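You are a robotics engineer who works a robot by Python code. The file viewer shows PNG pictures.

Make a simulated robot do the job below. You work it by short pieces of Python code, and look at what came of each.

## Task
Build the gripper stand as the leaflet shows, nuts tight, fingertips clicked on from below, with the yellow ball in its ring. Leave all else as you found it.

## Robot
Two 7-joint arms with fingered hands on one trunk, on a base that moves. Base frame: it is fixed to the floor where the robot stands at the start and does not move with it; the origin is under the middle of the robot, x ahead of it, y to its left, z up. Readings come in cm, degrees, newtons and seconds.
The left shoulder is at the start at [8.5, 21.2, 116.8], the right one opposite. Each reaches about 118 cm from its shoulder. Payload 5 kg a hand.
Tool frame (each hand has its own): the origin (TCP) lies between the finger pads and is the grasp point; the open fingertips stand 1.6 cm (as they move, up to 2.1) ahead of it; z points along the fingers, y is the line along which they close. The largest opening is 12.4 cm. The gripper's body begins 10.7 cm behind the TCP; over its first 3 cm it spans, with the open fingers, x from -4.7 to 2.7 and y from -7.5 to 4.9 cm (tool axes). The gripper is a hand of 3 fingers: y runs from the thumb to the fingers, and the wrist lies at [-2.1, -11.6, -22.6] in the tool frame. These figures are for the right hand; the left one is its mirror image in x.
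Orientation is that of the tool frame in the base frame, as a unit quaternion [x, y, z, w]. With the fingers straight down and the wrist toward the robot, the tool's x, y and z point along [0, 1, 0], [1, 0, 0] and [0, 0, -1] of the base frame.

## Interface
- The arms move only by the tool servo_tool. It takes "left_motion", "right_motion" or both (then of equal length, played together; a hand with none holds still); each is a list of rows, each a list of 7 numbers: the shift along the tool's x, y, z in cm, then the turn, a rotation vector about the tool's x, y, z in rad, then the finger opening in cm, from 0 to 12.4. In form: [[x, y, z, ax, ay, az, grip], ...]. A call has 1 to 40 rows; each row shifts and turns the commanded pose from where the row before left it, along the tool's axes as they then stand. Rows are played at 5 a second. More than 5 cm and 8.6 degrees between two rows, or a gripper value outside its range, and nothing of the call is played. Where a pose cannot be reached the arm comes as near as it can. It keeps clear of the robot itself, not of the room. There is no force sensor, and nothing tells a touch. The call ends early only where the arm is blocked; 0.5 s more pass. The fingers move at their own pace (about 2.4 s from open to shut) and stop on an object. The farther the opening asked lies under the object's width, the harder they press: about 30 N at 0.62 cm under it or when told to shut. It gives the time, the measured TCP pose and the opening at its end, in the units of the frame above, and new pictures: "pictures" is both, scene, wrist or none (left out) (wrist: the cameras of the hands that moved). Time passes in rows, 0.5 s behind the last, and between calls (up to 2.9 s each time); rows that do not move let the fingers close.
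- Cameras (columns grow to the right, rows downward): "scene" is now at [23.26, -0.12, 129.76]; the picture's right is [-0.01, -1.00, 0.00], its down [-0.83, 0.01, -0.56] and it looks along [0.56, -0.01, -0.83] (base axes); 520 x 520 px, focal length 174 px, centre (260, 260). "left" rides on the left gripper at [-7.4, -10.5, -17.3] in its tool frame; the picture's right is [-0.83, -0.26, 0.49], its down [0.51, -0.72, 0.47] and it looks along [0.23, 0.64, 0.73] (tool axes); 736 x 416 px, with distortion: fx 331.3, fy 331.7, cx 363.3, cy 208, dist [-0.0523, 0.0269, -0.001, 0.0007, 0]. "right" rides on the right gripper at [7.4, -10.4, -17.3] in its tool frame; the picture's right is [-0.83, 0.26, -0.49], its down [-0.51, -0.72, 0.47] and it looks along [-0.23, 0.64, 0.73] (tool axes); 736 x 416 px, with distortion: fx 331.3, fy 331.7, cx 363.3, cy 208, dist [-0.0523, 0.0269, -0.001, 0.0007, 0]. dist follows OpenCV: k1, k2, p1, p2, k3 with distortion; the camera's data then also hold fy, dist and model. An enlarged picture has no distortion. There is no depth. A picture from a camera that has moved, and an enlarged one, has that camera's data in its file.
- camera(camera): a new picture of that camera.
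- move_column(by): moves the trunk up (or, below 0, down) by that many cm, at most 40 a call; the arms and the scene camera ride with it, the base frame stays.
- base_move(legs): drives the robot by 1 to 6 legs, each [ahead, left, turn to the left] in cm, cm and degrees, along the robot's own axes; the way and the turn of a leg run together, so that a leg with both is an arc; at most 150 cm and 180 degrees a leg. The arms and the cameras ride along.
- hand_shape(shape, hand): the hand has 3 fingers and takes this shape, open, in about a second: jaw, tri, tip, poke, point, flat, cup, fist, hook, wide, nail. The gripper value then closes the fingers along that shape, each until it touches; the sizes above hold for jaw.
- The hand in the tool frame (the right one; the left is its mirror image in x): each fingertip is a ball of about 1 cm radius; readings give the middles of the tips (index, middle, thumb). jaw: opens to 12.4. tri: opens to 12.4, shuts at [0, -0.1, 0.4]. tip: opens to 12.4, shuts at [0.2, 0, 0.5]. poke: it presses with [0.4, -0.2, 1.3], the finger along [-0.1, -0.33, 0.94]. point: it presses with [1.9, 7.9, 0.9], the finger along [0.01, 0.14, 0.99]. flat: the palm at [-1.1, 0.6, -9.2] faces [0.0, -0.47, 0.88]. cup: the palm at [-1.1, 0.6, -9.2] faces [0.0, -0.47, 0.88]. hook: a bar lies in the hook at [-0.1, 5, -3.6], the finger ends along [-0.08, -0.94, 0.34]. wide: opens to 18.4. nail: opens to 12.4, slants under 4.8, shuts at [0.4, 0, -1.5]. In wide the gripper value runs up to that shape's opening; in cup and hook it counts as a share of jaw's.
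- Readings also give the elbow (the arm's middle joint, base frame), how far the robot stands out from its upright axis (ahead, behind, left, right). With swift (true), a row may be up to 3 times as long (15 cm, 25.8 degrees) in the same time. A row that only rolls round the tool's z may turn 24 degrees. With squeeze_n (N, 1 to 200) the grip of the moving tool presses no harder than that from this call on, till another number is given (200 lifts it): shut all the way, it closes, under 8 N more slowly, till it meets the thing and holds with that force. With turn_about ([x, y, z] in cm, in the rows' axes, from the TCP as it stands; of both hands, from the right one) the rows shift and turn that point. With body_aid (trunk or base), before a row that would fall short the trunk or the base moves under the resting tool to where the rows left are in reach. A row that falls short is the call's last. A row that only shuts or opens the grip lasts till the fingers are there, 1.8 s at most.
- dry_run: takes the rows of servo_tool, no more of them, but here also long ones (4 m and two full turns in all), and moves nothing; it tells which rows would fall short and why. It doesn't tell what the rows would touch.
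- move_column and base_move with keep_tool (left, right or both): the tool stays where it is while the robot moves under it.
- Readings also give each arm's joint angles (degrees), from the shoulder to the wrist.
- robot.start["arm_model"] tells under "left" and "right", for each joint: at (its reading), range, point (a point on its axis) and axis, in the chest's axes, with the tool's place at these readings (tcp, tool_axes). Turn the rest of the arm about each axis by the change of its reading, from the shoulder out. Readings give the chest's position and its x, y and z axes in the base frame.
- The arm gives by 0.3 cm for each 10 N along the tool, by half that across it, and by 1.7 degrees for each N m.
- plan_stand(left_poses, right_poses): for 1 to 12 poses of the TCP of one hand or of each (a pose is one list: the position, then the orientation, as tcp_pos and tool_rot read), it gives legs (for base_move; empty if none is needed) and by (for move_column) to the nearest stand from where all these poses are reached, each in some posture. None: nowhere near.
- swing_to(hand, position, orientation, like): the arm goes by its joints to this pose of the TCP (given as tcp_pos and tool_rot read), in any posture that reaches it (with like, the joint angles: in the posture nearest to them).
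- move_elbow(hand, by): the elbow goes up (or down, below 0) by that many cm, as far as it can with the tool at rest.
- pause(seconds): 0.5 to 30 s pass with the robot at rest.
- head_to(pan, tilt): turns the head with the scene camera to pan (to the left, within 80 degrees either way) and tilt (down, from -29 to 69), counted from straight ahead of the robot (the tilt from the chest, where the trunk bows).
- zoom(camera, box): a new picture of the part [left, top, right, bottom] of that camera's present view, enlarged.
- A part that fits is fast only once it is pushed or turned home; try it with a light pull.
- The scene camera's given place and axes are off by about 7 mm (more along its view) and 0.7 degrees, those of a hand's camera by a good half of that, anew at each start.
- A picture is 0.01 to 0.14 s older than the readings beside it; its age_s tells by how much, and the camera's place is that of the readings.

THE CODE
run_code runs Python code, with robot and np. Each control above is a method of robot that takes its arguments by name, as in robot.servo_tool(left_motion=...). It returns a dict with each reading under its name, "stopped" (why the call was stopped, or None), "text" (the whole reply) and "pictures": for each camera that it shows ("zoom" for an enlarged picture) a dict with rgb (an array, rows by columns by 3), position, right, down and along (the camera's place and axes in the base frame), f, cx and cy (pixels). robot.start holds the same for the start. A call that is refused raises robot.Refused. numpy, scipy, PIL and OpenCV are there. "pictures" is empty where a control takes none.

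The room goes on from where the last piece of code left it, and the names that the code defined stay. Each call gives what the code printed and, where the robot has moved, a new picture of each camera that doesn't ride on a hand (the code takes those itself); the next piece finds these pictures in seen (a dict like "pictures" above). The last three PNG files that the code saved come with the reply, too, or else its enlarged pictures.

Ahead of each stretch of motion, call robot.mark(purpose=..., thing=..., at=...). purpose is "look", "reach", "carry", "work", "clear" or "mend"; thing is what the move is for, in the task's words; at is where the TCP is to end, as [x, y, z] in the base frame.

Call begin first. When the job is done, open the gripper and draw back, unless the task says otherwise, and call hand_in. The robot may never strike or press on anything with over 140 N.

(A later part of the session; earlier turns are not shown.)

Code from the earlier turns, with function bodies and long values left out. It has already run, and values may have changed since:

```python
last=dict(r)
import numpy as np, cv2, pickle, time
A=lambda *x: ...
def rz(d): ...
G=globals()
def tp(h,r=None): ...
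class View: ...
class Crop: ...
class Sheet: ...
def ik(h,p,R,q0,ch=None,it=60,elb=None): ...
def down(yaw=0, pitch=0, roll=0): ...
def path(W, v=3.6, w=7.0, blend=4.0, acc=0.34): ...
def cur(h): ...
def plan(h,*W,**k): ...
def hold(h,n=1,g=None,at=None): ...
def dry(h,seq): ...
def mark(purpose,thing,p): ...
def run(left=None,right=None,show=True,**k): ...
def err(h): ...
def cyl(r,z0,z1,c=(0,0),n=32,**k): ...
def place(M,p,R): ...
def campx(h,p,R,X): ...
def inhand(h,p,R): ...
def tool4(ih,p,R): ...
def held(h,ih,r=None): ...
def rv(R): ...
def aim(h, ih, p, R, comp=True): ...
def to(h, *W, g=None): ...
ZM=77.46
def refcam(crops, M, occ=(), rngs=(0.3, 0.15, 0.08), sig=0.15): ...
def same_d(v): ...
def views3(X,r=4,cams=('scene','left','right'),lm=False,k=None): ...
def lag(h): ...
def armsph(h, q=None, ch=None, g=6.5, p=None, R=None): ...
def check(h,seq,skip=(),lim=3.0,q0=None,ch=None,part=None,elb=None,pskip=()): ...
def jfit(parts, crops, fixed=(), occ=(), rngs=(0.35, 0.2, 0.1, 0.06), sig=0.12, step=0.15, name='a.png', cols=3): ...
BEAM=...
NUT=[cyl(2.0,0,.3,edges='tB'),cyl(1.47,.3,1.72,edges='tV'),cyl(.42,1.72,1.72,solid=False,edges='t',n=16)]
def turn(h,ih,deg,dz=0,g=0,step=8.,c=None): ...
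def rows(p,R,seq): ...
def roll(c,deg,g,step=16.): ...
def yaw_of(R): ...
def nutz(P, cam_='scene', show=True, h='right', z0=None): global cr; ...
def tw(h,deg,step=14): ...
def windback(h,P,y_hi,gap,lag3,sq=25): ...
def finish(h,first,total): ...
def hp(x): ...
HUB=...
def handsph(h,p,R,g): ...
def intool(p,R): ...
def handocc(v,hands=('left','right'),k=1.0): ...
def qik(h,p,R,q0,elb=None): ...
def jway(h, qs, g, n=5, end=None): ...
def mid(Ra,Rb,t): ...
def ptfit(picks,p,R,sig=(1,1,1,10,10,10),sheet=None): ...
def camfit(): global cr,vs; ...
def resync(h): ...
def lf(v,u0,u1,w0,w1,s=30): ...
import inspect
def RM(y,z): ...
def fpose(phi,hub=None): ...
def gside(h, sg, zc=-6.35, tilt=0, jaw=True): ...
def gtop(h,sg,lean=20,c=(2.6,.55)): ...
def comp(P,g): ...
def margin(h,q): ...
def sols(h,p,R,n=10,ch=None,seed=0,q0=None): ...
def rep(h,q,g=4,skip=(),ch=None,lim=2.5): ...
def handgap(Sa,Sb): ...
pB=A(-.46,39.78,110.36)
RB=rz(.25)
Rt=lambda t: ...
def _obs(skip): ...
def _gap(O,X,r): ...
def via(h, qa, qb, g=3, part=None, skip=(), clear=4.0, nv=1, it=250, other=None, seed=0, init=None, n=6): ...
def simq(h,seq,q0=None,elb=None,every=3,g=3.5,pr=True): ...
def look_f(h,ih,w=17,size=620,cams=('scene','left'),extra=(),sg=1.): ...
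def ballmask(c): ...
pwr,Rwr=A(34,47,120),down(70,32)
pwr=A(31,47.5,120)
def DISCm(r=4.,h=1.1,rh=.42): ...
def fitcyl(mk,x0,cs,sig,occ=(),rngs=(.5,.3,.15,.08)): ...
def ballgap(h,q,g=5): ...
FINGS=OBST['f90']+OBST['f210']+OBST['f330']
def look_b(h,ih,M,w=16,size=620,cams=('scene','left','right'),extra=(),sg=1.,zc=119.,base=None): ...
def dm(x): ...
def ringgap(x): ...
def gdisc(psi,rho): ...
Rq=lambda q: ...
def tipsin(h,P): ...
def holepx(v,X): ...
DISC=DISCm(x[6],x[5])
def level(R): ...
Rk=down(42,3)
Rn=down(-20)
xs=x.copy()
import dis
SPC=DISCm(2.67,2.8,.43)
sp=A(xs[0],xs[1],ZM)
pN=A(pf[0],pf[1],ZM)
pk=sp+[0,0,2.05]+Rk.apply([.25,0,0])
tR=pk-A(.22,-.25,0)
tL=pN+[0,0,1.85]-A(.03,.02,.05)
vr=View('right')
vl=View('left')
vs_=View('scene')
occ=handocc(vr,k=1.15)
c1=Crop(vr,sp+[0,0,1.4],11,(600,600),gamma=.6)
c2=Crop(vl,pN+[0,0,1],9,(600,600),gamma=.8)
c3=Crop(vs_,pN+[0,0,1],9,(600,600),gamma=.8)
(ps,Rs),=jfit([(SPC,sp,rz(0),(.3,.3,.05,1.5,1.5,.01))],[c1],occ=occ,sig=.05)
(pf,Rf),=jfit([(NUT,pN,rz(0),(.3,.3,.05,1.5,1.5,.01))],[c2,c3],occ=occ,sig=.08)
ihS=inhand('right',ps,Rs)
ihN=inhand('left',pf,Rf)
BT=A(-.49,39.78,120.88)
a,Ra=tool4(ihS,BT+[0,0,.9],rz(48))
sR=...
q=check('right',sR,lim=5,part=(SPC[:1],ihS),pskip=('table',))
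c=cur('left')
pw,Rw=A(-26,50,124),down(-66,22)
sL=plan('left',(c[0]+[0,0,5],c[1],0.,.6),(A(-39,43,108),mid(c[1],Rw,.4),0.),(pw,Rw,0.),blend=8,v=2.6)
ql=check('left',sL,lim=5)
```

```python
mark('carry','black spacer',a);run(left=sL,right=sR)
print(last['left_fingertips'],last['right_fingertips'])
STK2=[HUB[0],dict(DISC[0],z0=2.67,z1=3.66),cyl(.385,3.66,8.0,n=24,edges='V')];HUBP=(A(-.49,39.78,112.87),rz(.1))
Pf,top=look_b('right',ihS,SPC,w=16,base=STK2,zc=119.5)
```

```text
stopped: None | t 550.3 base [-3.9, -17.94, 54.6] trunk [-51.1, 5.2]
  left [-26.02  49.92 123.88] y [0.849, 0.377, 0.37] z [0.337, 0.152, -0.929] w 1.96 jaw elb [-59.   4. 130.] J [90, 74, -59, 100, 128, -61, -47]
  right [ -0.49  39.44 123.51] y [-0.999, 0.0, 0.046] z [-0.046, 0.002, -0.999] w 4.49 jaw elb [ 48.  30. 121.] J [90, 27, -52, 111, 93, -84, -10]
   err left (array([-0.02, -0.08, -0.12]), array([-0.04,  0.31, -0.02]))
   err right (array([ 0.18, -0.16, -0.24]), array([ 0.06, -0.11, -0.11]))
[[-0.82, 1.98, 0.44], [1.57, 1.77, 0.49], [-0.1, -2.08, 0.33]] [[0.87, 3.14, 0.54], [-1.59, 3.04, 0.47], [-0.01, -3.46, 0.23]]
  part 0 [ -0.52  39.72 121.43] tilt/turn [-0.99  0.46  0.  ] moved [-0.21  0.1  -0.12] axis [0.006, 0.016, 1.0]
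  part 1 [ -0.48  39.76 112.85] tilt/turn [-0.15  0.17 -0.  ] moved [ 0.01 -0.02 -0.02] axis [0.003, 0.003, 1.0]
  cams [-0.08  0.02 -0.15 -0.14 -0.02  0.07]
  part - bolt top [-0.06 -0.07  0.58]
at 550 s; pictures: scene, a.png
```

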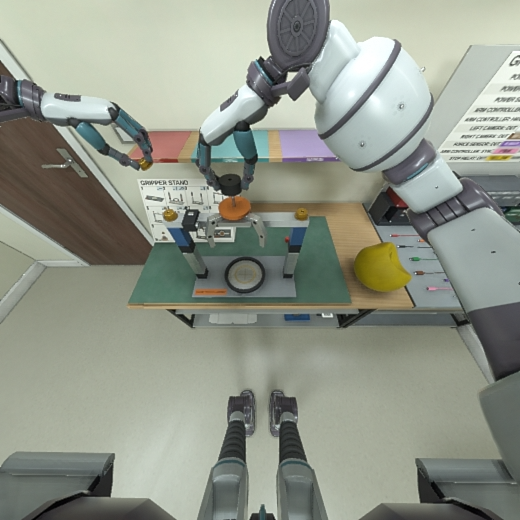

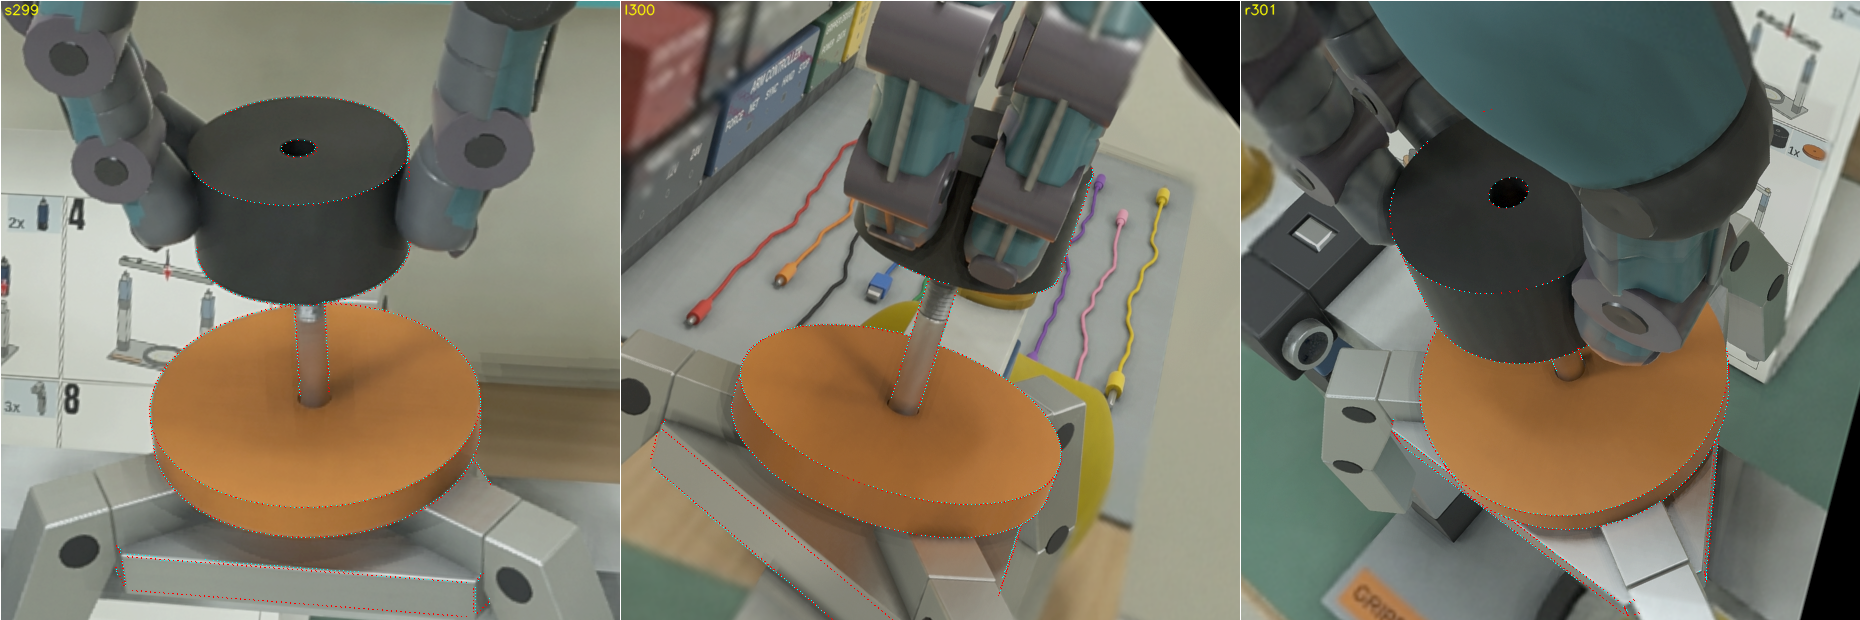

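```python
ihS=inhand('right',*Pf);top=A(-.47,39.77,120.86);l0=lag('right')
a,Ra=aim('right',ihS,top+[0,0,-.5],level(Pf[1]))
s=to('right',(a+[0,0,.8],Ra,2),(a,Ra,3));mark('carry','black spacer',a-[0,0,3.8]);run(right=s);print('lag change',lag('right')-l0)
Pf,top=look_b('right',ihS,SPC,w=16,base=STK2,zc=119.5)
```

```text
stopped: None | t 551.6 base [-3.9, -17.94, 54.6] trunk [-51.1, 5.2]
  right [ -0.63  39.5  122.38] y [-0.999, 0.002, 0.038] z [-0.038, 0.018, -0.999] w 4.49 jaw elb [ 48.  30. 121.] J [90, 27, -52, 112, 91, -84, -11]
   err right (array([ 0.01, -0.12, -0.29]), array([ 0.04, -0.24, -0.24]))
lag change -0.04999999999999999
  part 0 [ -0.53  39.81 120.41] tilt/turn [-0.1   0.05 -0.  ] moved [0.11 0.   0.11] axis [-0.001, 0.002, 1.0]
  part 1 [ -0.51  39.77 112.85] tilt/turn [-0.18  0.14 -0.01] moved [-0.02 -0.01 -0.02] axis [0.002, 0.003, 1.0]
  cams [-0.08  0.02 -0.12 -0.11 -0.    0.11]
  part - bolt top [-0.03  0.02 -0.43]
at 553 s; pictures: scene, a.png
```

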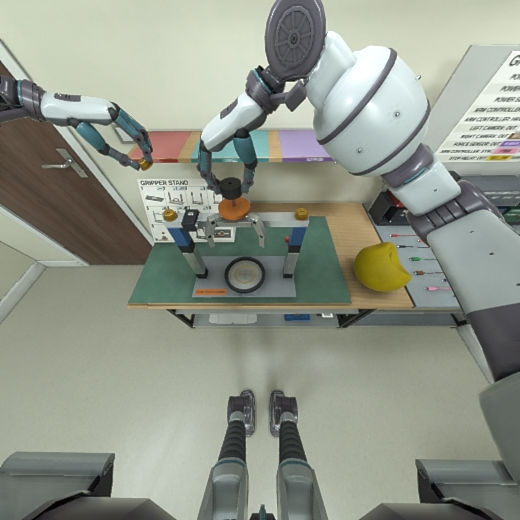

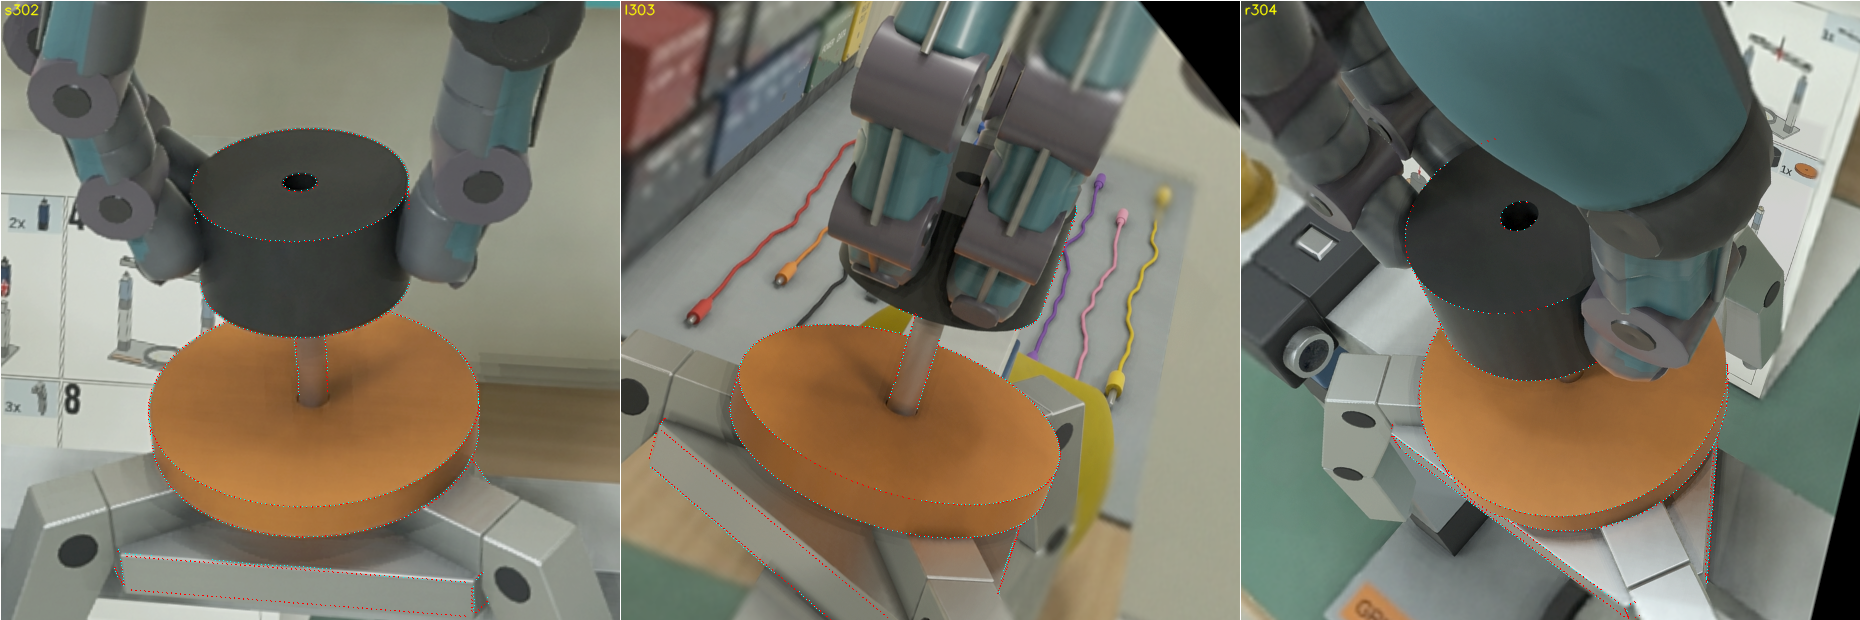

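```python
ihS=inhand('right',*Pf);c=cur('right');dz=Pf[0][2]-116.34
s=to('right',(c[0]+[0,0,-dz+.5],c[1],5),(c[0]+[0,0,-dz-.3],c[1],3));mark('work','black spacer',s[-1][0]);run(right=s)
pp,Rp=held('right',ihS);V=views3([A(-.48,39.77,117)],7)
cs=[Crop(v,A(-.48,39.77,117),16,(620,620),gamma=.8) for v in V];occ=handocc(V[0],k=1.15)+FINGS+place(BEAM,pB,RB)[:1]
Ps,Pd,Ph=jfit([(SPC,pp,Rp,(.2,.2,.3,1,1,.01)),(DISC[:1],A(-.48,39.77,115.45),rz(0),(.2,.2,.2,1,1,.01)),([HUB[0]],*HUBP,(.15,.15,.08,.5,.5,.5))],cs,occ=occ,sig=.15)
```

```text
stopped: None | t 554.5 base [-3.9, -17.94, 54.6] trunk [-51.1, 5.2]
  right [ -0.5   39.45 118.53] y [-0.999, -0.001, 0.044] z [-0.044, 0.019, -0.999] w 4.43 jaw elb [ 49.  29. 119.] J [86, 28, -54, 113, 89, -82, -12]
   err right (array([ 0.14, -0.16,  0.23]), array([ 0.1 ,  0.12, -0.08]))
  part 0 [ -0.55  39.85 116.5 ] tilt/turn [ 0.05 -0.14  0.  ] moved [-0.14  0.08 -0.06] axis [0.002, 0.0, 1.0]
  part 1 [ -0.52  39.86 115.51] tilt/turn [ 0.16 -0.01  0.  ] moved [-0.04  0.09  0.06] axis [-0.0, -0.003, 1.0]
  part 2 [ -0.48  39.81 112.94] tilt/turn [-0.13 -0.02 -0.02] moved [0.01 0.03 0.07] axis [-0.0, 0.002, 1.0]
  cams [-0.04  0.03 -0.14 -0.32  0.03 -0.14]
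at 555 s; pictures: scene, a.png
```

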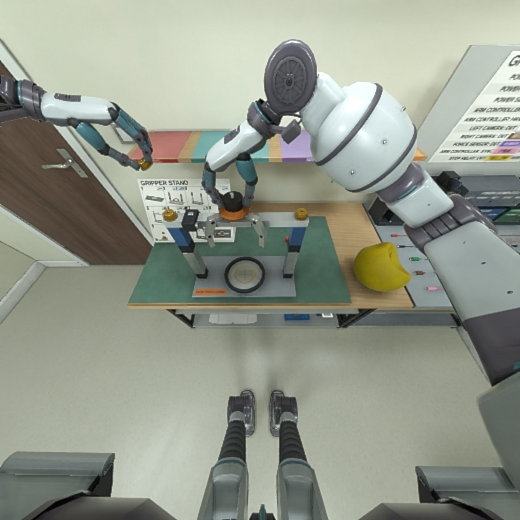

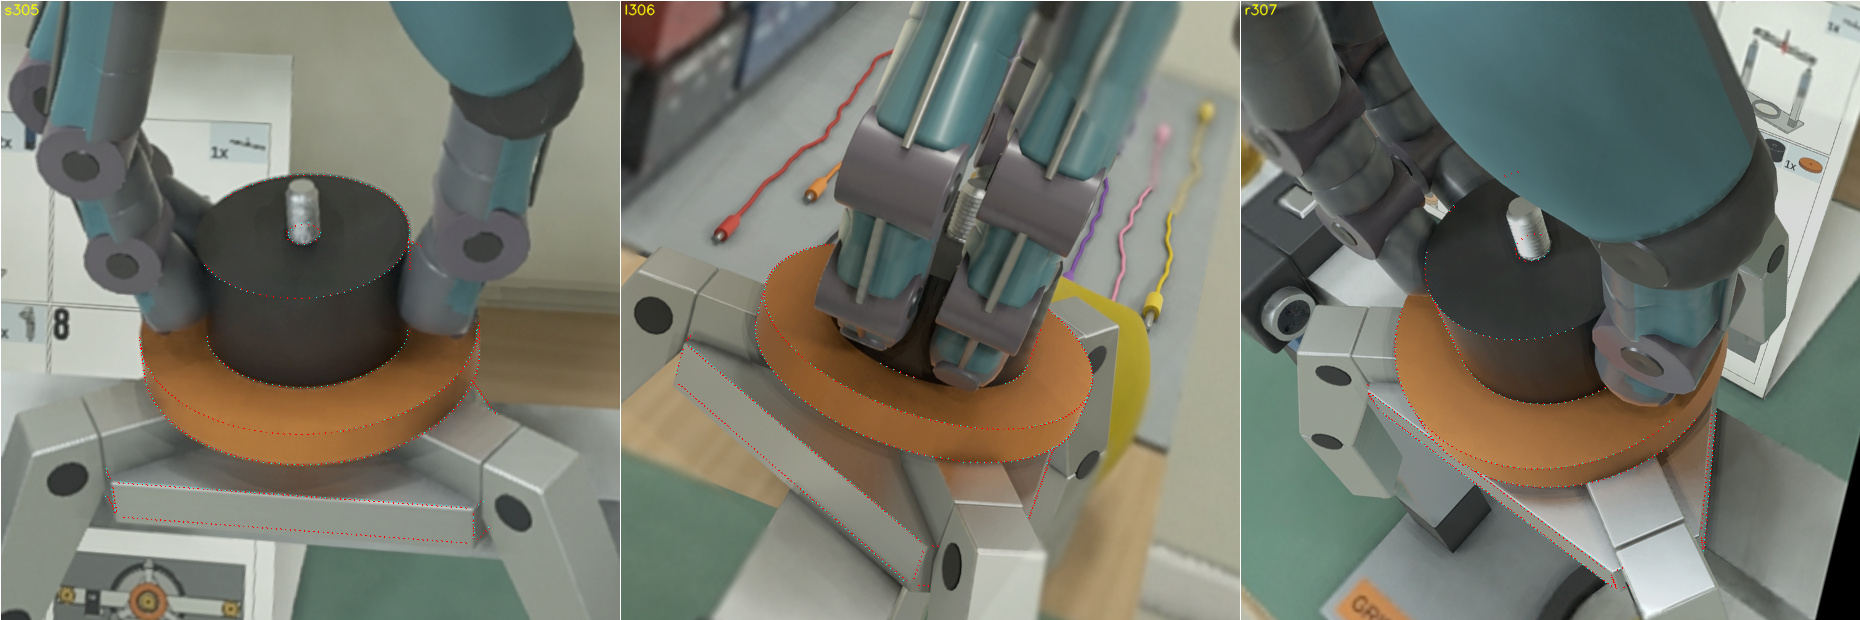

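```python
OBST['disc']=place(DISC[:1],*Pd)+place(SPC[:1],*Ps)
c=cur('right');p0=A(c[0][0],c[0][1],tp('right')[0][2]+.2)
sR=[(p0,c[1],6.8)]*2+path([(p0,c[1],6.8),(p0+[0,0,5.5],c[1],6.8,.7),(A(14,44,126),mid(c[1],Rwr,.5),6.),(pwr+[1,1,0],Rwr,5.)],blend=3)
check('right',sR,lim=3)
c=cur('left');BT=A(-.5,39.8,120.9);Ra=down(72);a=BT+[0,0,.8+1.81]
sL=hold('left',5)+plan('left',(A(-14,44,127),down(0,8),0.),(a+[-2,.5,1.2],down(55),0.),(a,Ra,0.,.5),blend=5,w=8.2)
check('left',sL,lim=3);r=dry('left',sL)
qr=A(last['right_joint angles']);ql=A(last['left_joint angles']);out=[]
for i in range(max(len(sL),len(sR))):
    pr,Rr_,gr=sR[min(i,len(sR)-1)];pl,Rl_,_=sL[min(i,len(sL)-1)];qr=ik('right',pr,Rr_,qr,it=12)[0];ql=ik('left',pl,Rl_,ql,it=12)[0]
    out.append(int(handgap(armsph('right',qr,None,gr),armsph('left',ql,None,3))[0]))
print(out);assert min(out)>4 and 'every row' in r['text']
mark('carry','nut',a);run(left=sL,right=sR);print(last['left_fingertips'])
STK3=[dict(DISC[0],z0=2.62,z1=3.61),dict(SPC[0],z0=3.61,z1=6.41),cyl(.37,6.41,7.9,n=24,edges='V')];HUBP=(A(-.5,39.8,112.9),rz(.1))
Pf,top=look_b('left',ihN,NUT,w=12,base=STK3,zc=120)
```

```text
right 16 rows ikerr 0.0 end J [ 58.  61. -25. 106. 119. -60. -45.] elb [ 70.   5. 116.] | gaps: disc 0.6(tip@2), f330 1.9(tip@0), f210 2.0(tip@0), hub 2.2(tip@0), beam 2.6(tip@0)
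left 26 rows ikerr 0.0 end J [ 149.   24. -118.  117.  104. -101.  152.] elb [-30.  23. 161.] | gaps: beam 1.7(tip@24), disc 2.7(tip@25)
left 26 rows: left hand would fall short: row 21, 22, 23, 24, 25, 26 (row 21: the arm would meet the other arm; short by 1.2 cm and 6.0 degrees; the last pose is in reach with the trunk moved by -5.0 cm; with body_aid the robot looks for a place from which the rows are in reach)
left fingertips at the last pose, as now bent (base frame): [[22.0, 34.8, 123.1], [20.3, 33.2, 123.0], [23.8, 31.0, 123.2]]
[17, 17, 17, 17, 18, 20, 22, 24, 27, 28, 30, 33, 35, 37, 37, 35, 32, 29, 27, 25, 23, 21, 21, 20, 19, 19]
Traceback (most recent call last):
  File "code247", line 12, in <module>
    print(out);assert min(out)>4 and 'every row' in r['text']
                      ^^^^^^^^^^^^^^^^^^^^^^^^^^^^^^^^^^^^^^^
AssertionError
at 555 s; pictures: scene
```

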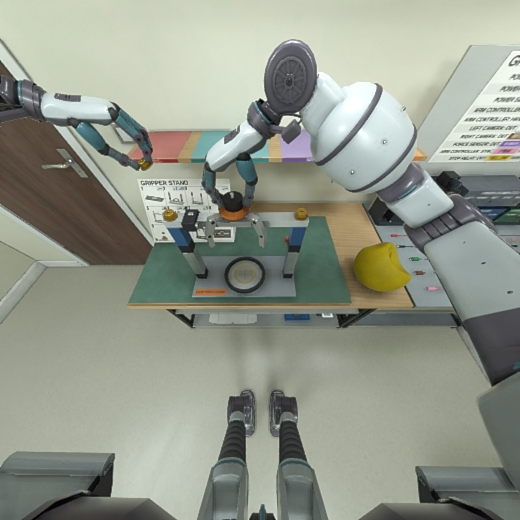

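```python
def dry2(sL,sR):
    n=max(len(sL),len(sR));L=sL+[sL[-1]]*(n-len(sL));R_=sR+[sR[-1]]*(n-len(sR))
    if n>40: ix=[int(round(i)) for i in np.linspace(0,n-1,40)];L=[L[i] for i in ix];R_=[R_[i] for i in ix]
    r=robot.dry_run(left_motion=rows(*cur('left')[:2],L),right_motion=rows(*cur('right')[:2],R_));print(r['text'][:400]);return 'fall short' not in r['text']
assert dry2(sL,sR)
mark('carry','nut',a);run(left=sL,right=sR);print(last['left_fingertips'])
STK3=[dict(DISC[0],z0=2.62,z1=3.61),dict(SPC[0],z0=3.61,z1=6.41),cyl(.37,6.41,7.9,n=24,edges='V')];HUBP=(A(-.5,39.8,112.9),rz(.1))
Pf,top=look_b('left',ihN,NUT,w=12,base=STK3,zc=120)
```

```text
every row is in reach
left fingertips at the last pose, as now bent (base frame): [[22.0, 34.8, 123.1], [20.3, 33.2, 123.0], [23.8, 31.0, 123.2]]
right fingertips at the last pose, as now bent (base frame): [[51.7, 22.8, 121.0], [53.7, 24.2, 121.2], [55.6, 18.7, 117.8]]
stopped: None | t 560.2 base [-3.88, -17.93, 54.6] trunk [-51.1, 5.2]
  left [ -0.49  39.72 123.59] y [-0.951, 0.308, 0.004] z [-0.004, 0.001, -1.0] w 2.06 jaw elb [-32.  26. 155.] J [140, 27, -108, 117, 99, -110, 154]
  right [ 32.15  48.31 119.96] y [-0.796, 0.293, 0.53] z [-0.495, 0.189, -0.848] w 4.98 jaw elb [ 69.   6. 114.] J [55, 58, -19, 107, 115, -64, -42]
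   err left (array([ 0.01, -0.08,  0.08]), array([0.04, 0.25, 0.03]))
   err right (array([ 0.15, -0.19, -0.04]), array([ 0.29, -0.11, -0.39]))
[[-0.64, 1.95, 0.46], [1.46, 1.74, 0.5], [-0.1, -2.08, 0.33]]
  part 0 [ -0.48  39.61 121.73] tilt/turn [ 0.3  -1.42  0.  ] moved [ 0.05 -0.14 -0.05] axis [-0.028, -0.004, 1.0]
  part 1 [ -0.61  39.8  112.85] tilt/turn [-0.4  -0.15 -0.02] moved [-0.11  0.   -0.05] axis [-0.003, 0.007, 1.0]
  cams [-0.04 -0.07 -0.09  0.12 -0.03  0.11]
  part - bolt top [ 0.15 -0.25  0.88]
at 560 s; pictures: scene, a.png
```

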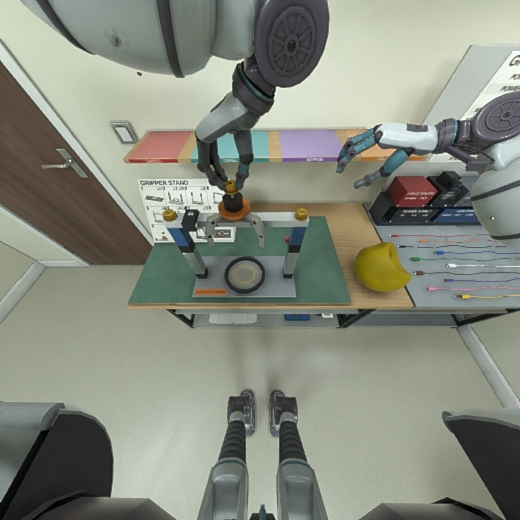

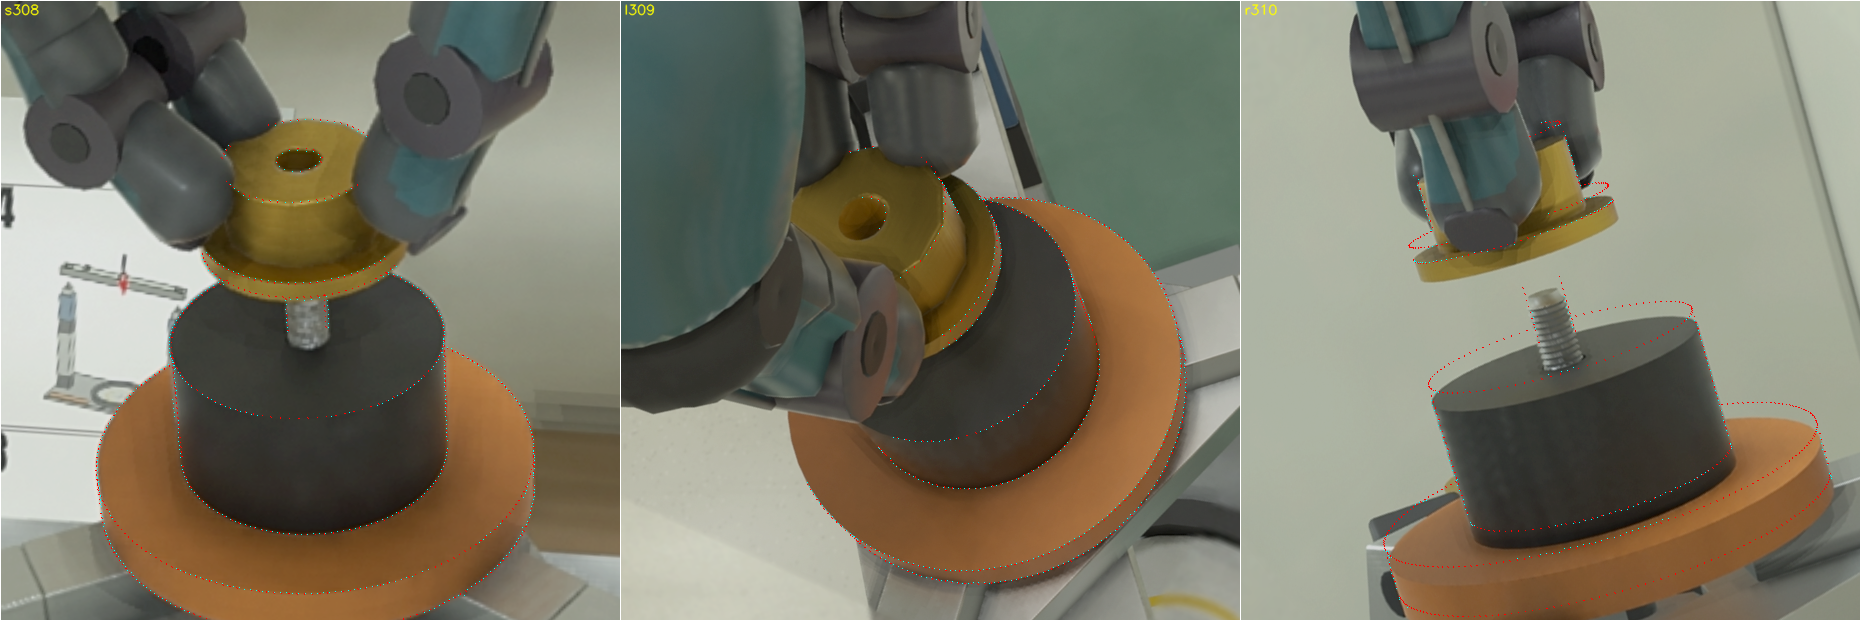

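```python
def look_b(h,ih,M,w=16,size=620,cams=('scene','left','right'),extra=(),sg=1.,zc=119.,base=None,new=True):
    pp,Rp=held(h,ih)
    if new: G['V']=views3([pp,A(-.46,39.75,zc-3)],6,cams=cams)
    cs=[Crop(v,A(-.46,39.75,zc),w,(size,size),gamma=.8) for v in V]
    occ=handocc(V[0],('left','right'),1.15)+[m for m in place(BEAM,pB,RB)[:1]]+FINGS+list(extra)
    refcam([c_ for c_ in cs if c_.v.cam!='scene'],place(base,*HUBP)+place(M,pp,Rp),occ,rngs=(.6,.35,.15,.08),sig=.5)
    cs=[Crop(v,A(-.46,39.75,zc),w,(size,size),gamma=.8) for v in V]
    (p1,R1),(ph,Rh),(pb_,_)=jfit([(M,pp,Rp,(.3*sg,.3*sg,.2*sg,2*sg,2*sg,.01)),(base[:-1],*HUBP,(.15,.15,.06,.4,.4,.01)),(base[-1:],*HUBP,(.12,.12,.01,.01,.01,.01))],cs,occ=occ,sig=.2,rngs=((.5,) if sg>1 else ())+(.3,.2,.1,.06),step=.08)
    top=A(pb_[0],pb_[1],ph[2]+8.0);print('  part - bolt top',p1-top)
    return (p1,R1),top
Pf,top=look_b('left',ihN,NUT,w=12,base=STK3,zc=120,new=False)
```

```text
cam l309 [-0.23  0.08 -0.01]
  cam r310 [0.43 0.22 0.02]
  part 0 [ -0.5   39.61 121.71] tilt/turn [1.17 0.73 0.  ] moved [ 0.03 -0.13 -0.07] axis [0.01, -0.019, 1.0]
  part 1 [ -0.6   39.82 112.83] tilt/turn [-0.06  0.24 -0.  ] moved [-0.1   0.02 -0.07] axis [0.004, 0.001, 1.0]
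  part 2 [ -0.54  39.81 112.9 ] tilt/turn [-0. -0. -0.] moved [-0.04  0.01 -0.  ] axis [-0.0, 0.0, 1.0]
  cams [-0.03  0.04  0.16 -0.02 -0.07 -0.02]
  part - bolt top [ 0.04 -0.2   0.88]
at 560 s; pictures: a.png
```

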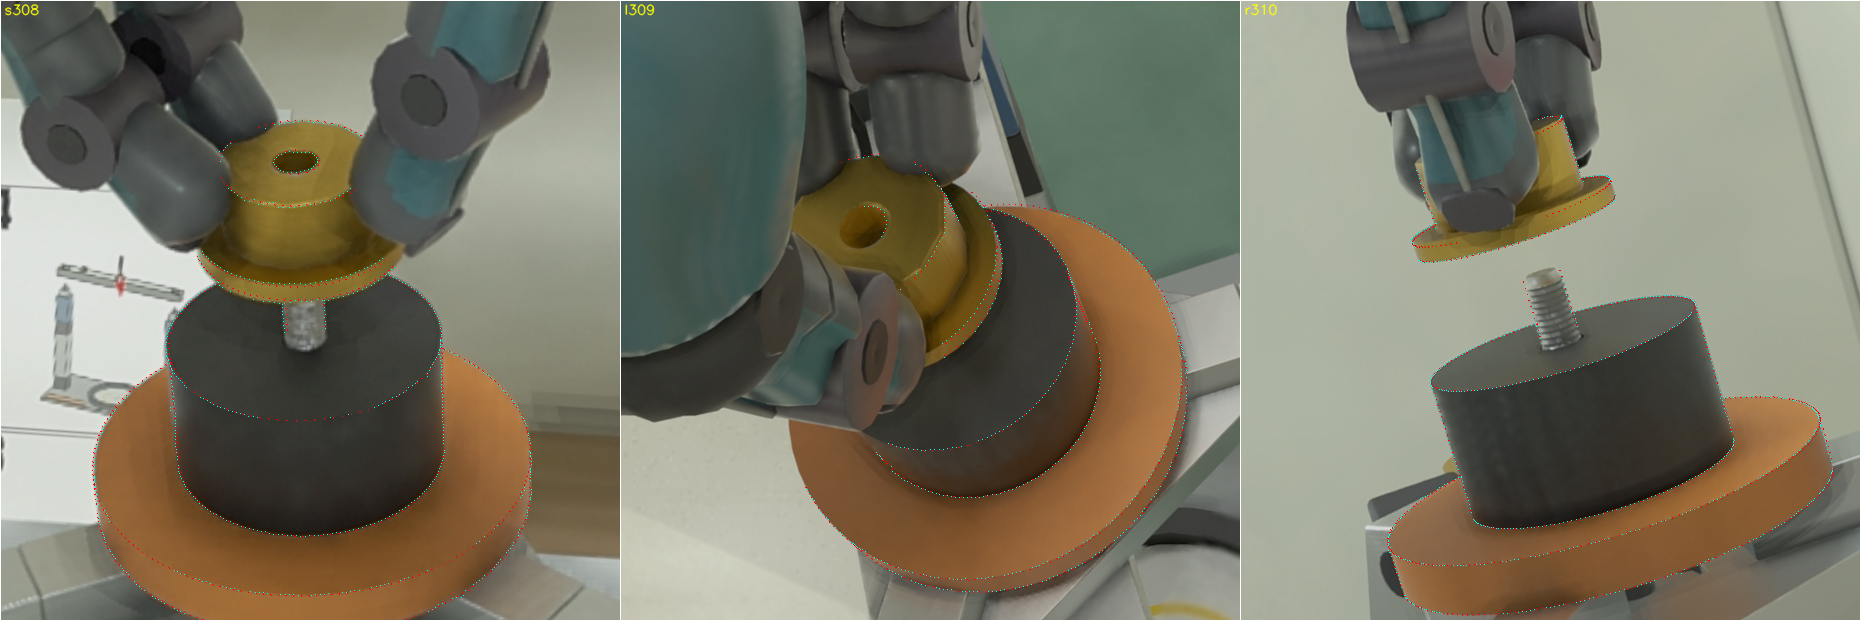

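```python
ihN=inhand('left',*Pf);print(ihN[0]);l0=lag('left')
a,Ra=aim('left',ihN,top+[0,0,-.45],level(Pf[1]))
s=to('left',(a+[0,0,.75],Ra,2),(a,Ra,3));mark('carry','nut',a-[0,0,.6]);run(left=s);print('lag change',lag('left')-l0)
Pf,top=look_b('left',ihN,NUT,w=12,base=STK3,zc=120)
```

```text
[ 0.11 -0.03  1.88]
stopped: None | t 561.6 base [-3.9, -17.94, 54.6] trunk [-51.1, 5.2]
  left [ -0.39  39.92 122.09] y [-0.951, 0.308, -0.018] z [0.012, -0.021, -1.0] w 2.06 jaw elb [-31.  24. 159.] J [146, 25, -116, 117, 103, -102, 152]
   err left (array([ 0.16, -0.11, -0.09]), array([-0.11, -0.12,  0.04]))
lag change -0.16999999999999998
  cam l312 [-0.27  0.39 -0.01]
  cam r313 [-0.15  0.04  0.02]
  part 0 [ -0.56  39.73 120.15] tilt/turn [ 0.69 -0.06  0.  ] moved [-0.18 -0.04 -0.06] axis [-0.008, -0.009, 1.0]
  part 1 [ -0.56  39.81 112.87] tilt/turn [ 0.02 -0.1  -0.  ] moved [-0.06  0.01 -0.03] axis [-0.002, -0.0, 1.0]
  part 2 [ -0.5  39.8 112.9] tilt/turn [ 0. -0.  0.] moved [-0. -0.  0.] axis [-0.0, -0.0, 1.0]
  cams [-0.01 -0.02  0.09 -0.07 -0.02 -0.01]
  part - bolt top [-0.06 -0.06 -0.72]
at 562 s; pictures: scene, a.png
```

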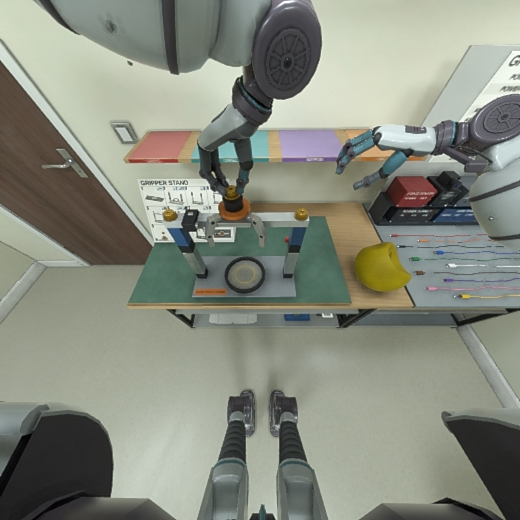

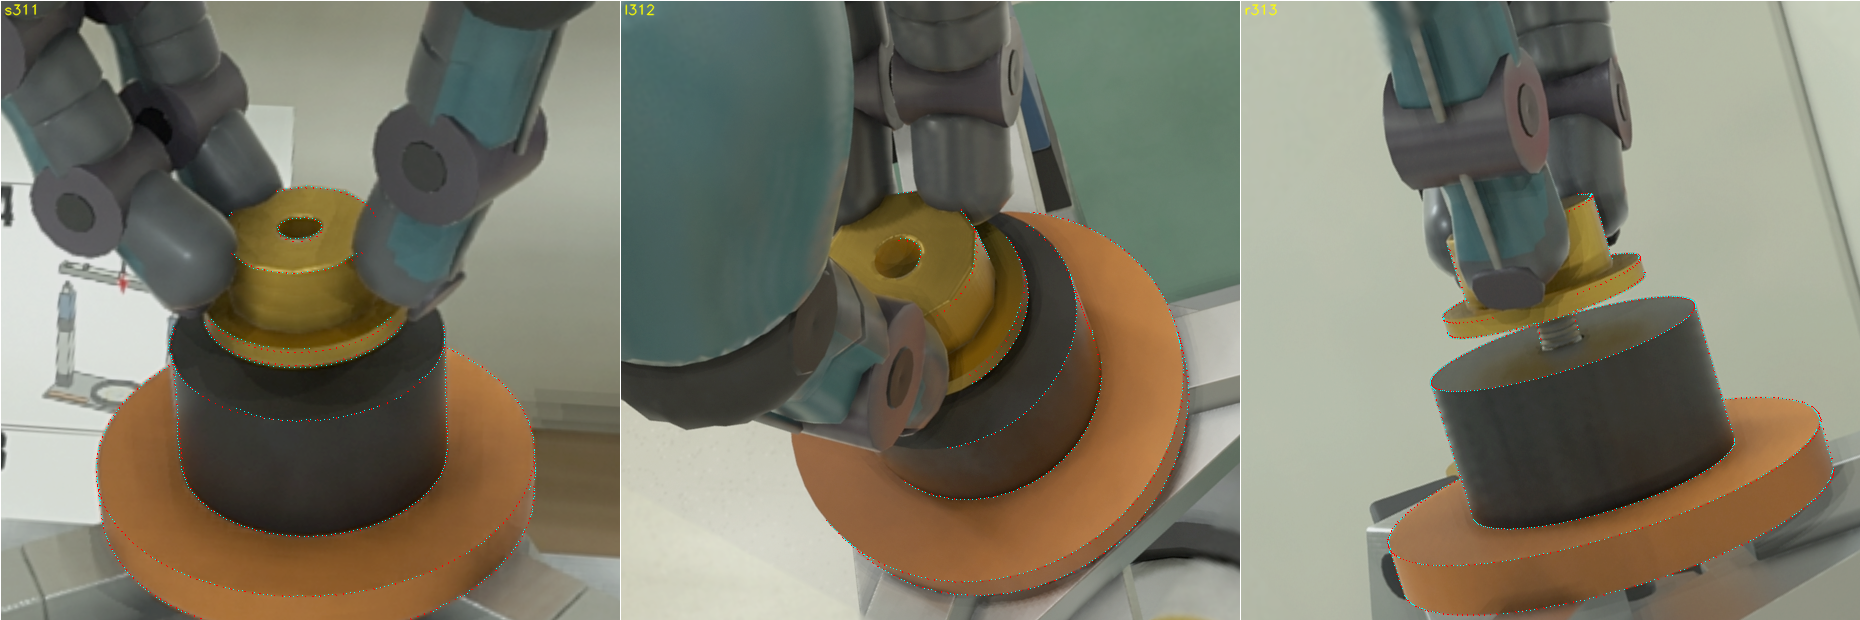

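```python
BT=A(-.52,39.8,120.88);ZS=119.28
c=cur('left');ctr=A(BT[0],BT[1],c[0][2]-.42)-A(.08,-.04,0)
s=to('left',(ctr,down(72),3));mark('work','nut',ctr);run(left=s,squeeze_n=25)
def gapN(cams=('scene','right'),z=None,name='a.png'):
    G['V']=views3([BT+[0,0,-1]],4.5,cams=cams);occ=handocc(V[0],('left',),1.15)
    z=z if z is not None else tp('left')[0][2]-1.85
    cs=[Crop(v,BT+[0,0,-1.5],11,(560,560),gamma=.8) for v in V]
    refcam([c_ for c_ in cs if c_.v.cam!='scene'],place(STK3[:2],*HUBP),occ+place(NUT,A(BT[0],BT[1],z),rz(0)),rngs=(.6,.35,.15,.08),sig=.5)
    (p1,R1),(ph,Rh)=jfit([(NUT,A(BT[0],BT[1],z),rz(0),(.15,.15,.4,1.5,1.5,.01)),(STK3[:2],*HUBP,(.15,.15,.1,.4,.4,.01))],cs,occ=occ,sig=.2,rngs=(.35,.2,.1,.06),step=.08,name=name)
    g_=p1[2]-ph[2]-6.41;print('GAP %.3f  nut z %.2f  tcp-nut'%(g_,p1[2]),tp('left')[0]-p1);return g_,p1
g0=gapN()
tw('left',-265,16)
g1=gapN(name='b.png')
```

```text
stopped: None | t 562.5 base [-3.89, -17.94, 54.6] trunk [-51.1, 5.2]
  left [ -0.44  39.69 121.88] y [-0.951, 0.308, -0.003] z [0.003, 0.0, -1.0] w 1.94 jaw elb [-31.  24. 159.] J [146, 24, -116, 118, 102, -101, 154]
   err left (array([ 0.16, -0.15,  0.12]), array([ 0.02, -0.16,  0.03]))
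  cam r315 [-0.03  0.27  0.03]
  part 0 [ -0.52  39.73 119.94] tilt/turn [ 0.19 -0.17 -0.  ] moved [ 0.   -0.07 -0.09] axis [-0.003, -0.003, 1.0]
  part 1 [ -0.53  39.77 112.88] tilt/turn [ 0.15  0.03 -0.  ] moved [-0.03 -0.03 -0.02] axis [0.001, -0.003, 1.0]
  cams [ 0.02  0.03  0.01 -0.06]
GAP 0.647  nut z 119.94  tcp-nut [ 0.07 -0.03  1.94]
   left yaw 125.6 stopped None err [-0.4   0.05  0.11] [ -0.37   0.58 148.6 ] w 1.77 [[-0.92, 0.93, 0.21], [1.56, 2.05, 0.6], [-0.81, -1.22, 0.15]]
  cam r317 [-0.37  0.95  0.04]
  part 0 [ -0.39  39.42 119.91] tilt/turn [ 1.66 -0.55 -0.  ] moved [ 0.13 -0.38 -0.11] axis [-0.01, -0.029, 1.0]
  part 1 [ -0.43  39.62 112.85] tilt/turn [ 1.5   0.05 -0.  ] moved [ 0.07 -0.18 -0.05] axis [0.001, -0.026, 1.0]
  cams [ 0.19 -0.01  0.04 -0.38]
GAP 0.646  nut z 119.91  tcp-nut [-0.61  0.47  1.96]
at 564 s; pictures: scene, a.png, b.png
```

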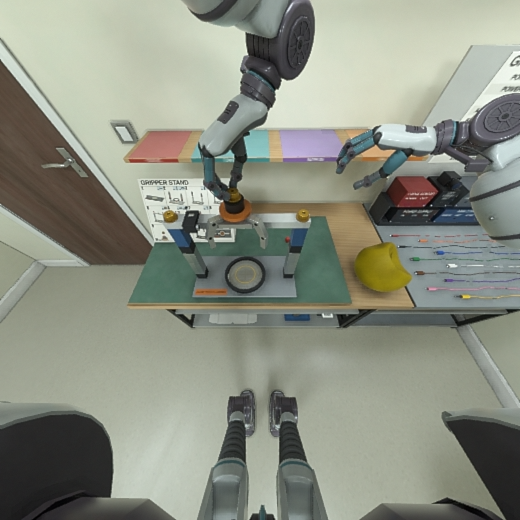

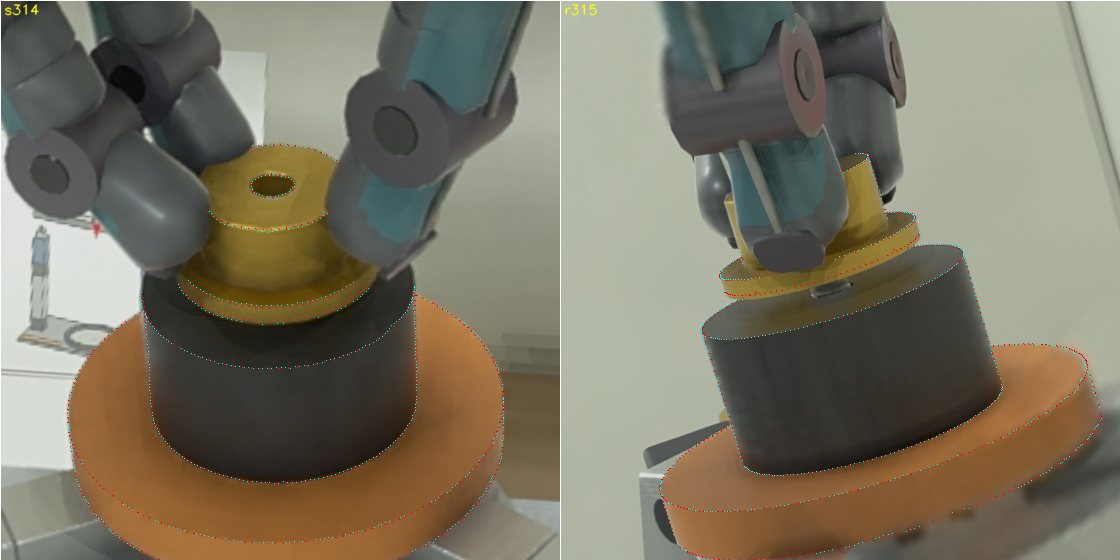

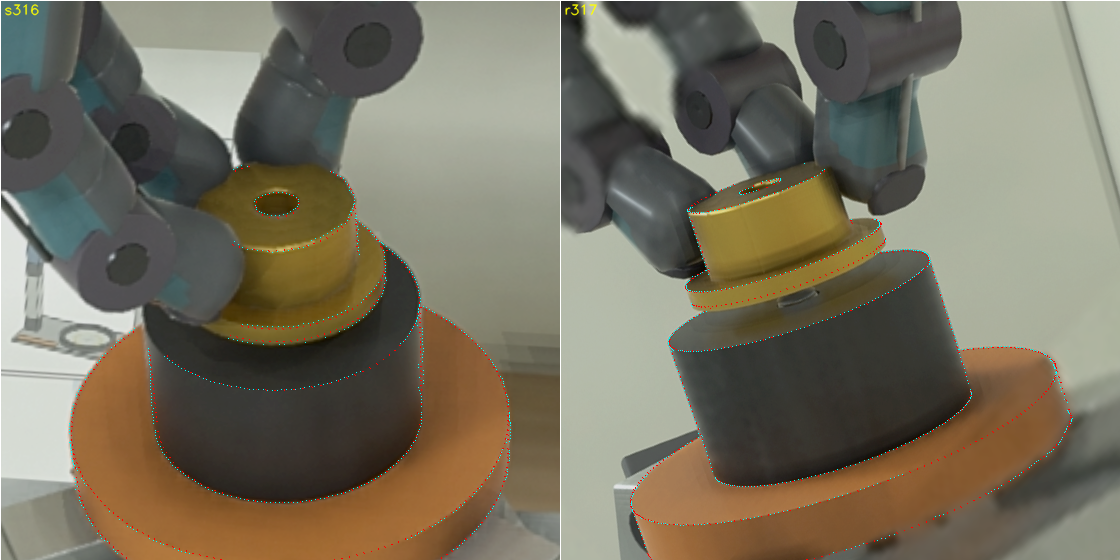

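```python
print(last['text'][:500]);print(last['left_joint angles'])
resync('left');c=cur('left');print(c[0],yaw_of(c[1]),c[2])
mark('mend','nut',ctr)
ctr=A(BT[0],BT[1],119.94+1.8)
s=hold('left',2,4.2)+[(c[0]+(ctr-c[0])*.5,mid(c[1],down(120),.5),4.2),(ctr,down(120),4.2)];s+=roll(s[-1],-48,4.2,16)
run(left=s);print(last['left_fingertips'])
g1=gapN(z=119.94)
```

```text
clock: 564.0
left_tcp_pos: [22.18, 33.17, 121.87]
left_tool_rot: [0.71, -0.705, 0.002, 0.004]
left_width: 1.77
left_shape: jaw
left_fingertips: [[-0.92, 0.93, 0.21], [1.56, 2.05, 0.6], [-0.81, -1.22, 0.15]]
left_joint angles: [161.9, 3.2, -146.8, 102.3, 147.1, -88.1, 172.2]
left_elbow: [-1.74, 23.0, 169.62]
left hand out of reach, approached as far as the arm can: row 5 (row 5: joint 3, 7 at its end (1 is at the shoulder); short by 0.1 cm and 16.0 degrees)
right_tcp_pos: [53.87, 21.15, 119.94]
r
[161.9, 3.2, -146.8, 102.3, 147.1, -88.1, 172.2]
aim - measured [ 0.47 -0.14  0.05]
[ -0.52  39.75 121.92] 125.6042222645627 0
stopped: None | t 567.8 base [-3.9, -17.94, 54.6] trunk [-51.1, 5.2]
  left [ -0.47  39.92 121.65] y [-0.952, 0.306, 0.001] z [-0.0, 0.003, -1.0] w 4.14 jaw elb [-28.  21. 164.] J [153, 20, -124, 118, 106, -94, 152]
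   err left (array([ 0.05,  0.12, -0.09]), array([0.16, 0.02, 0.18]))
[[-0.87, 3.08, 0.52], [1.58, 3.12, 0.51], [-0.06, -3.17, 0.44]]
  cam r319 [ 0.03  0.02 -0.03]
  part 0 [ -0.51  39.82 119.96] tilt/turn [ 0.27 -0.06 -0.  ] moved [0.01 0.02 0.02] axis [-0.001, -0.005, 1.0]
  part 1 [ -0.52  39.84 112.91] tilt/turn [-0.11  0.   -0.  ] moved [-0.02  0.04  0.01] axis [0.0, 0.002, 1.0]
  cams [-0.05  0.01 -0.    0.06]
GAP 0.634  nut z 119.96  tcp-nut [0.04 0.11 1.69]
at 568 s; pictures: scene, a.png
```

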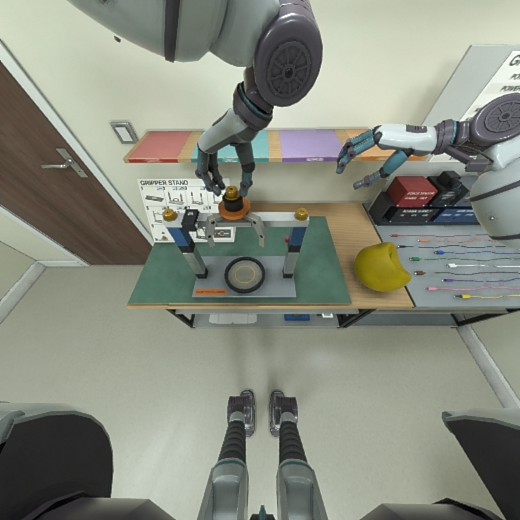

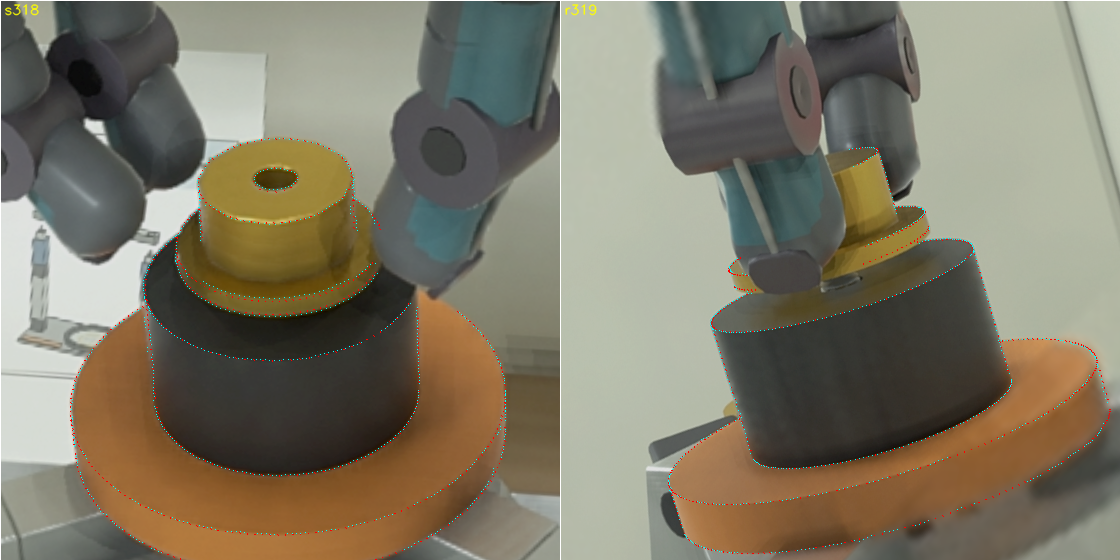

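```python
def short(): return 'out of reach' in last['text'] or last['stopped']
def cw(deg,step=16,dz=0):
    c=cur('left');s=roll(c,-deg,0,step)
    if dz: s=[(c[0]+[0,0,dz],c[1],0)]+[(p+[0,0,dz],R,g) for p,R,g in s]
    run(left=s,show=False);print('  yaw %.1f'%yaw_of(tp('left')[1]),'short' if short() else '','err',*err('left'),'w',last['left_width'],last['left_fingertips'])
    if short(): resync('left')
c=cur('left');p=c[0]+[-.03,-.06,.08]
mark('work','nut',p);run(left=[(p,c[1],0.)]*2,squeeze_n=25,show=False);print(last['left_width'],last['left_fingertips'])
cw(45)
```

```text
2.37 [[-0.85, 2.14, 0.6], [1.56, 2.23, 0.48], [0.04, -2.55, 0.41]]
  yaw 27.1  err [-0.17  0.1  -0.08] [0.2  0.12 0.05] w 1.75 [[-0.97, 2.03, 0.51], [1.47, 1.21, 0.39], [0.06, -2.16, 0.32]]
at 570 s; pictures: scene
```

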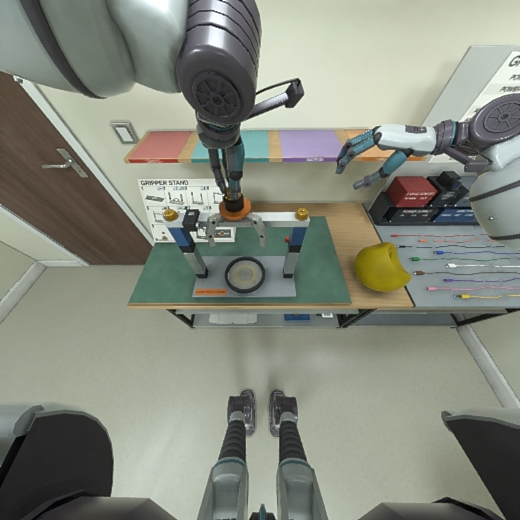

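```python
cw(218)
g1=gapN(z=119.87)
```

```text
yaw 168.9  err [ 0.15  0.13 -0.09] [ 0.01 -0.58 -0.06] w 1.63 [[-0.78, 1.98, 0.46], [1.65, 1.11, 0.37], [0.1, -2.17, 0.3]]
  cam r321 [-0.05  0.03 -0.03]
  part 0 [ -0.52  39.8  119.85] tilt/turn [ 1.43  0.42 -0.  ] moved [-0.    0.   -0.02] axis [0.007, -0.025, 1.0]
  part 1 [ -0.62  39.84 112.9 ] tilt/turn [-0.09 -0.03 -0.  ] moved [-0.12  0.04  0.  ] axis [-0.001, 0.002, 1.0]
  cams [-0.05  0.03  0.02  0.06]
GAP 0.540  nut z 119.85  tcp-nut [0.12 0.07 1.88]
at 574 s; pictures: scene, a.png
```

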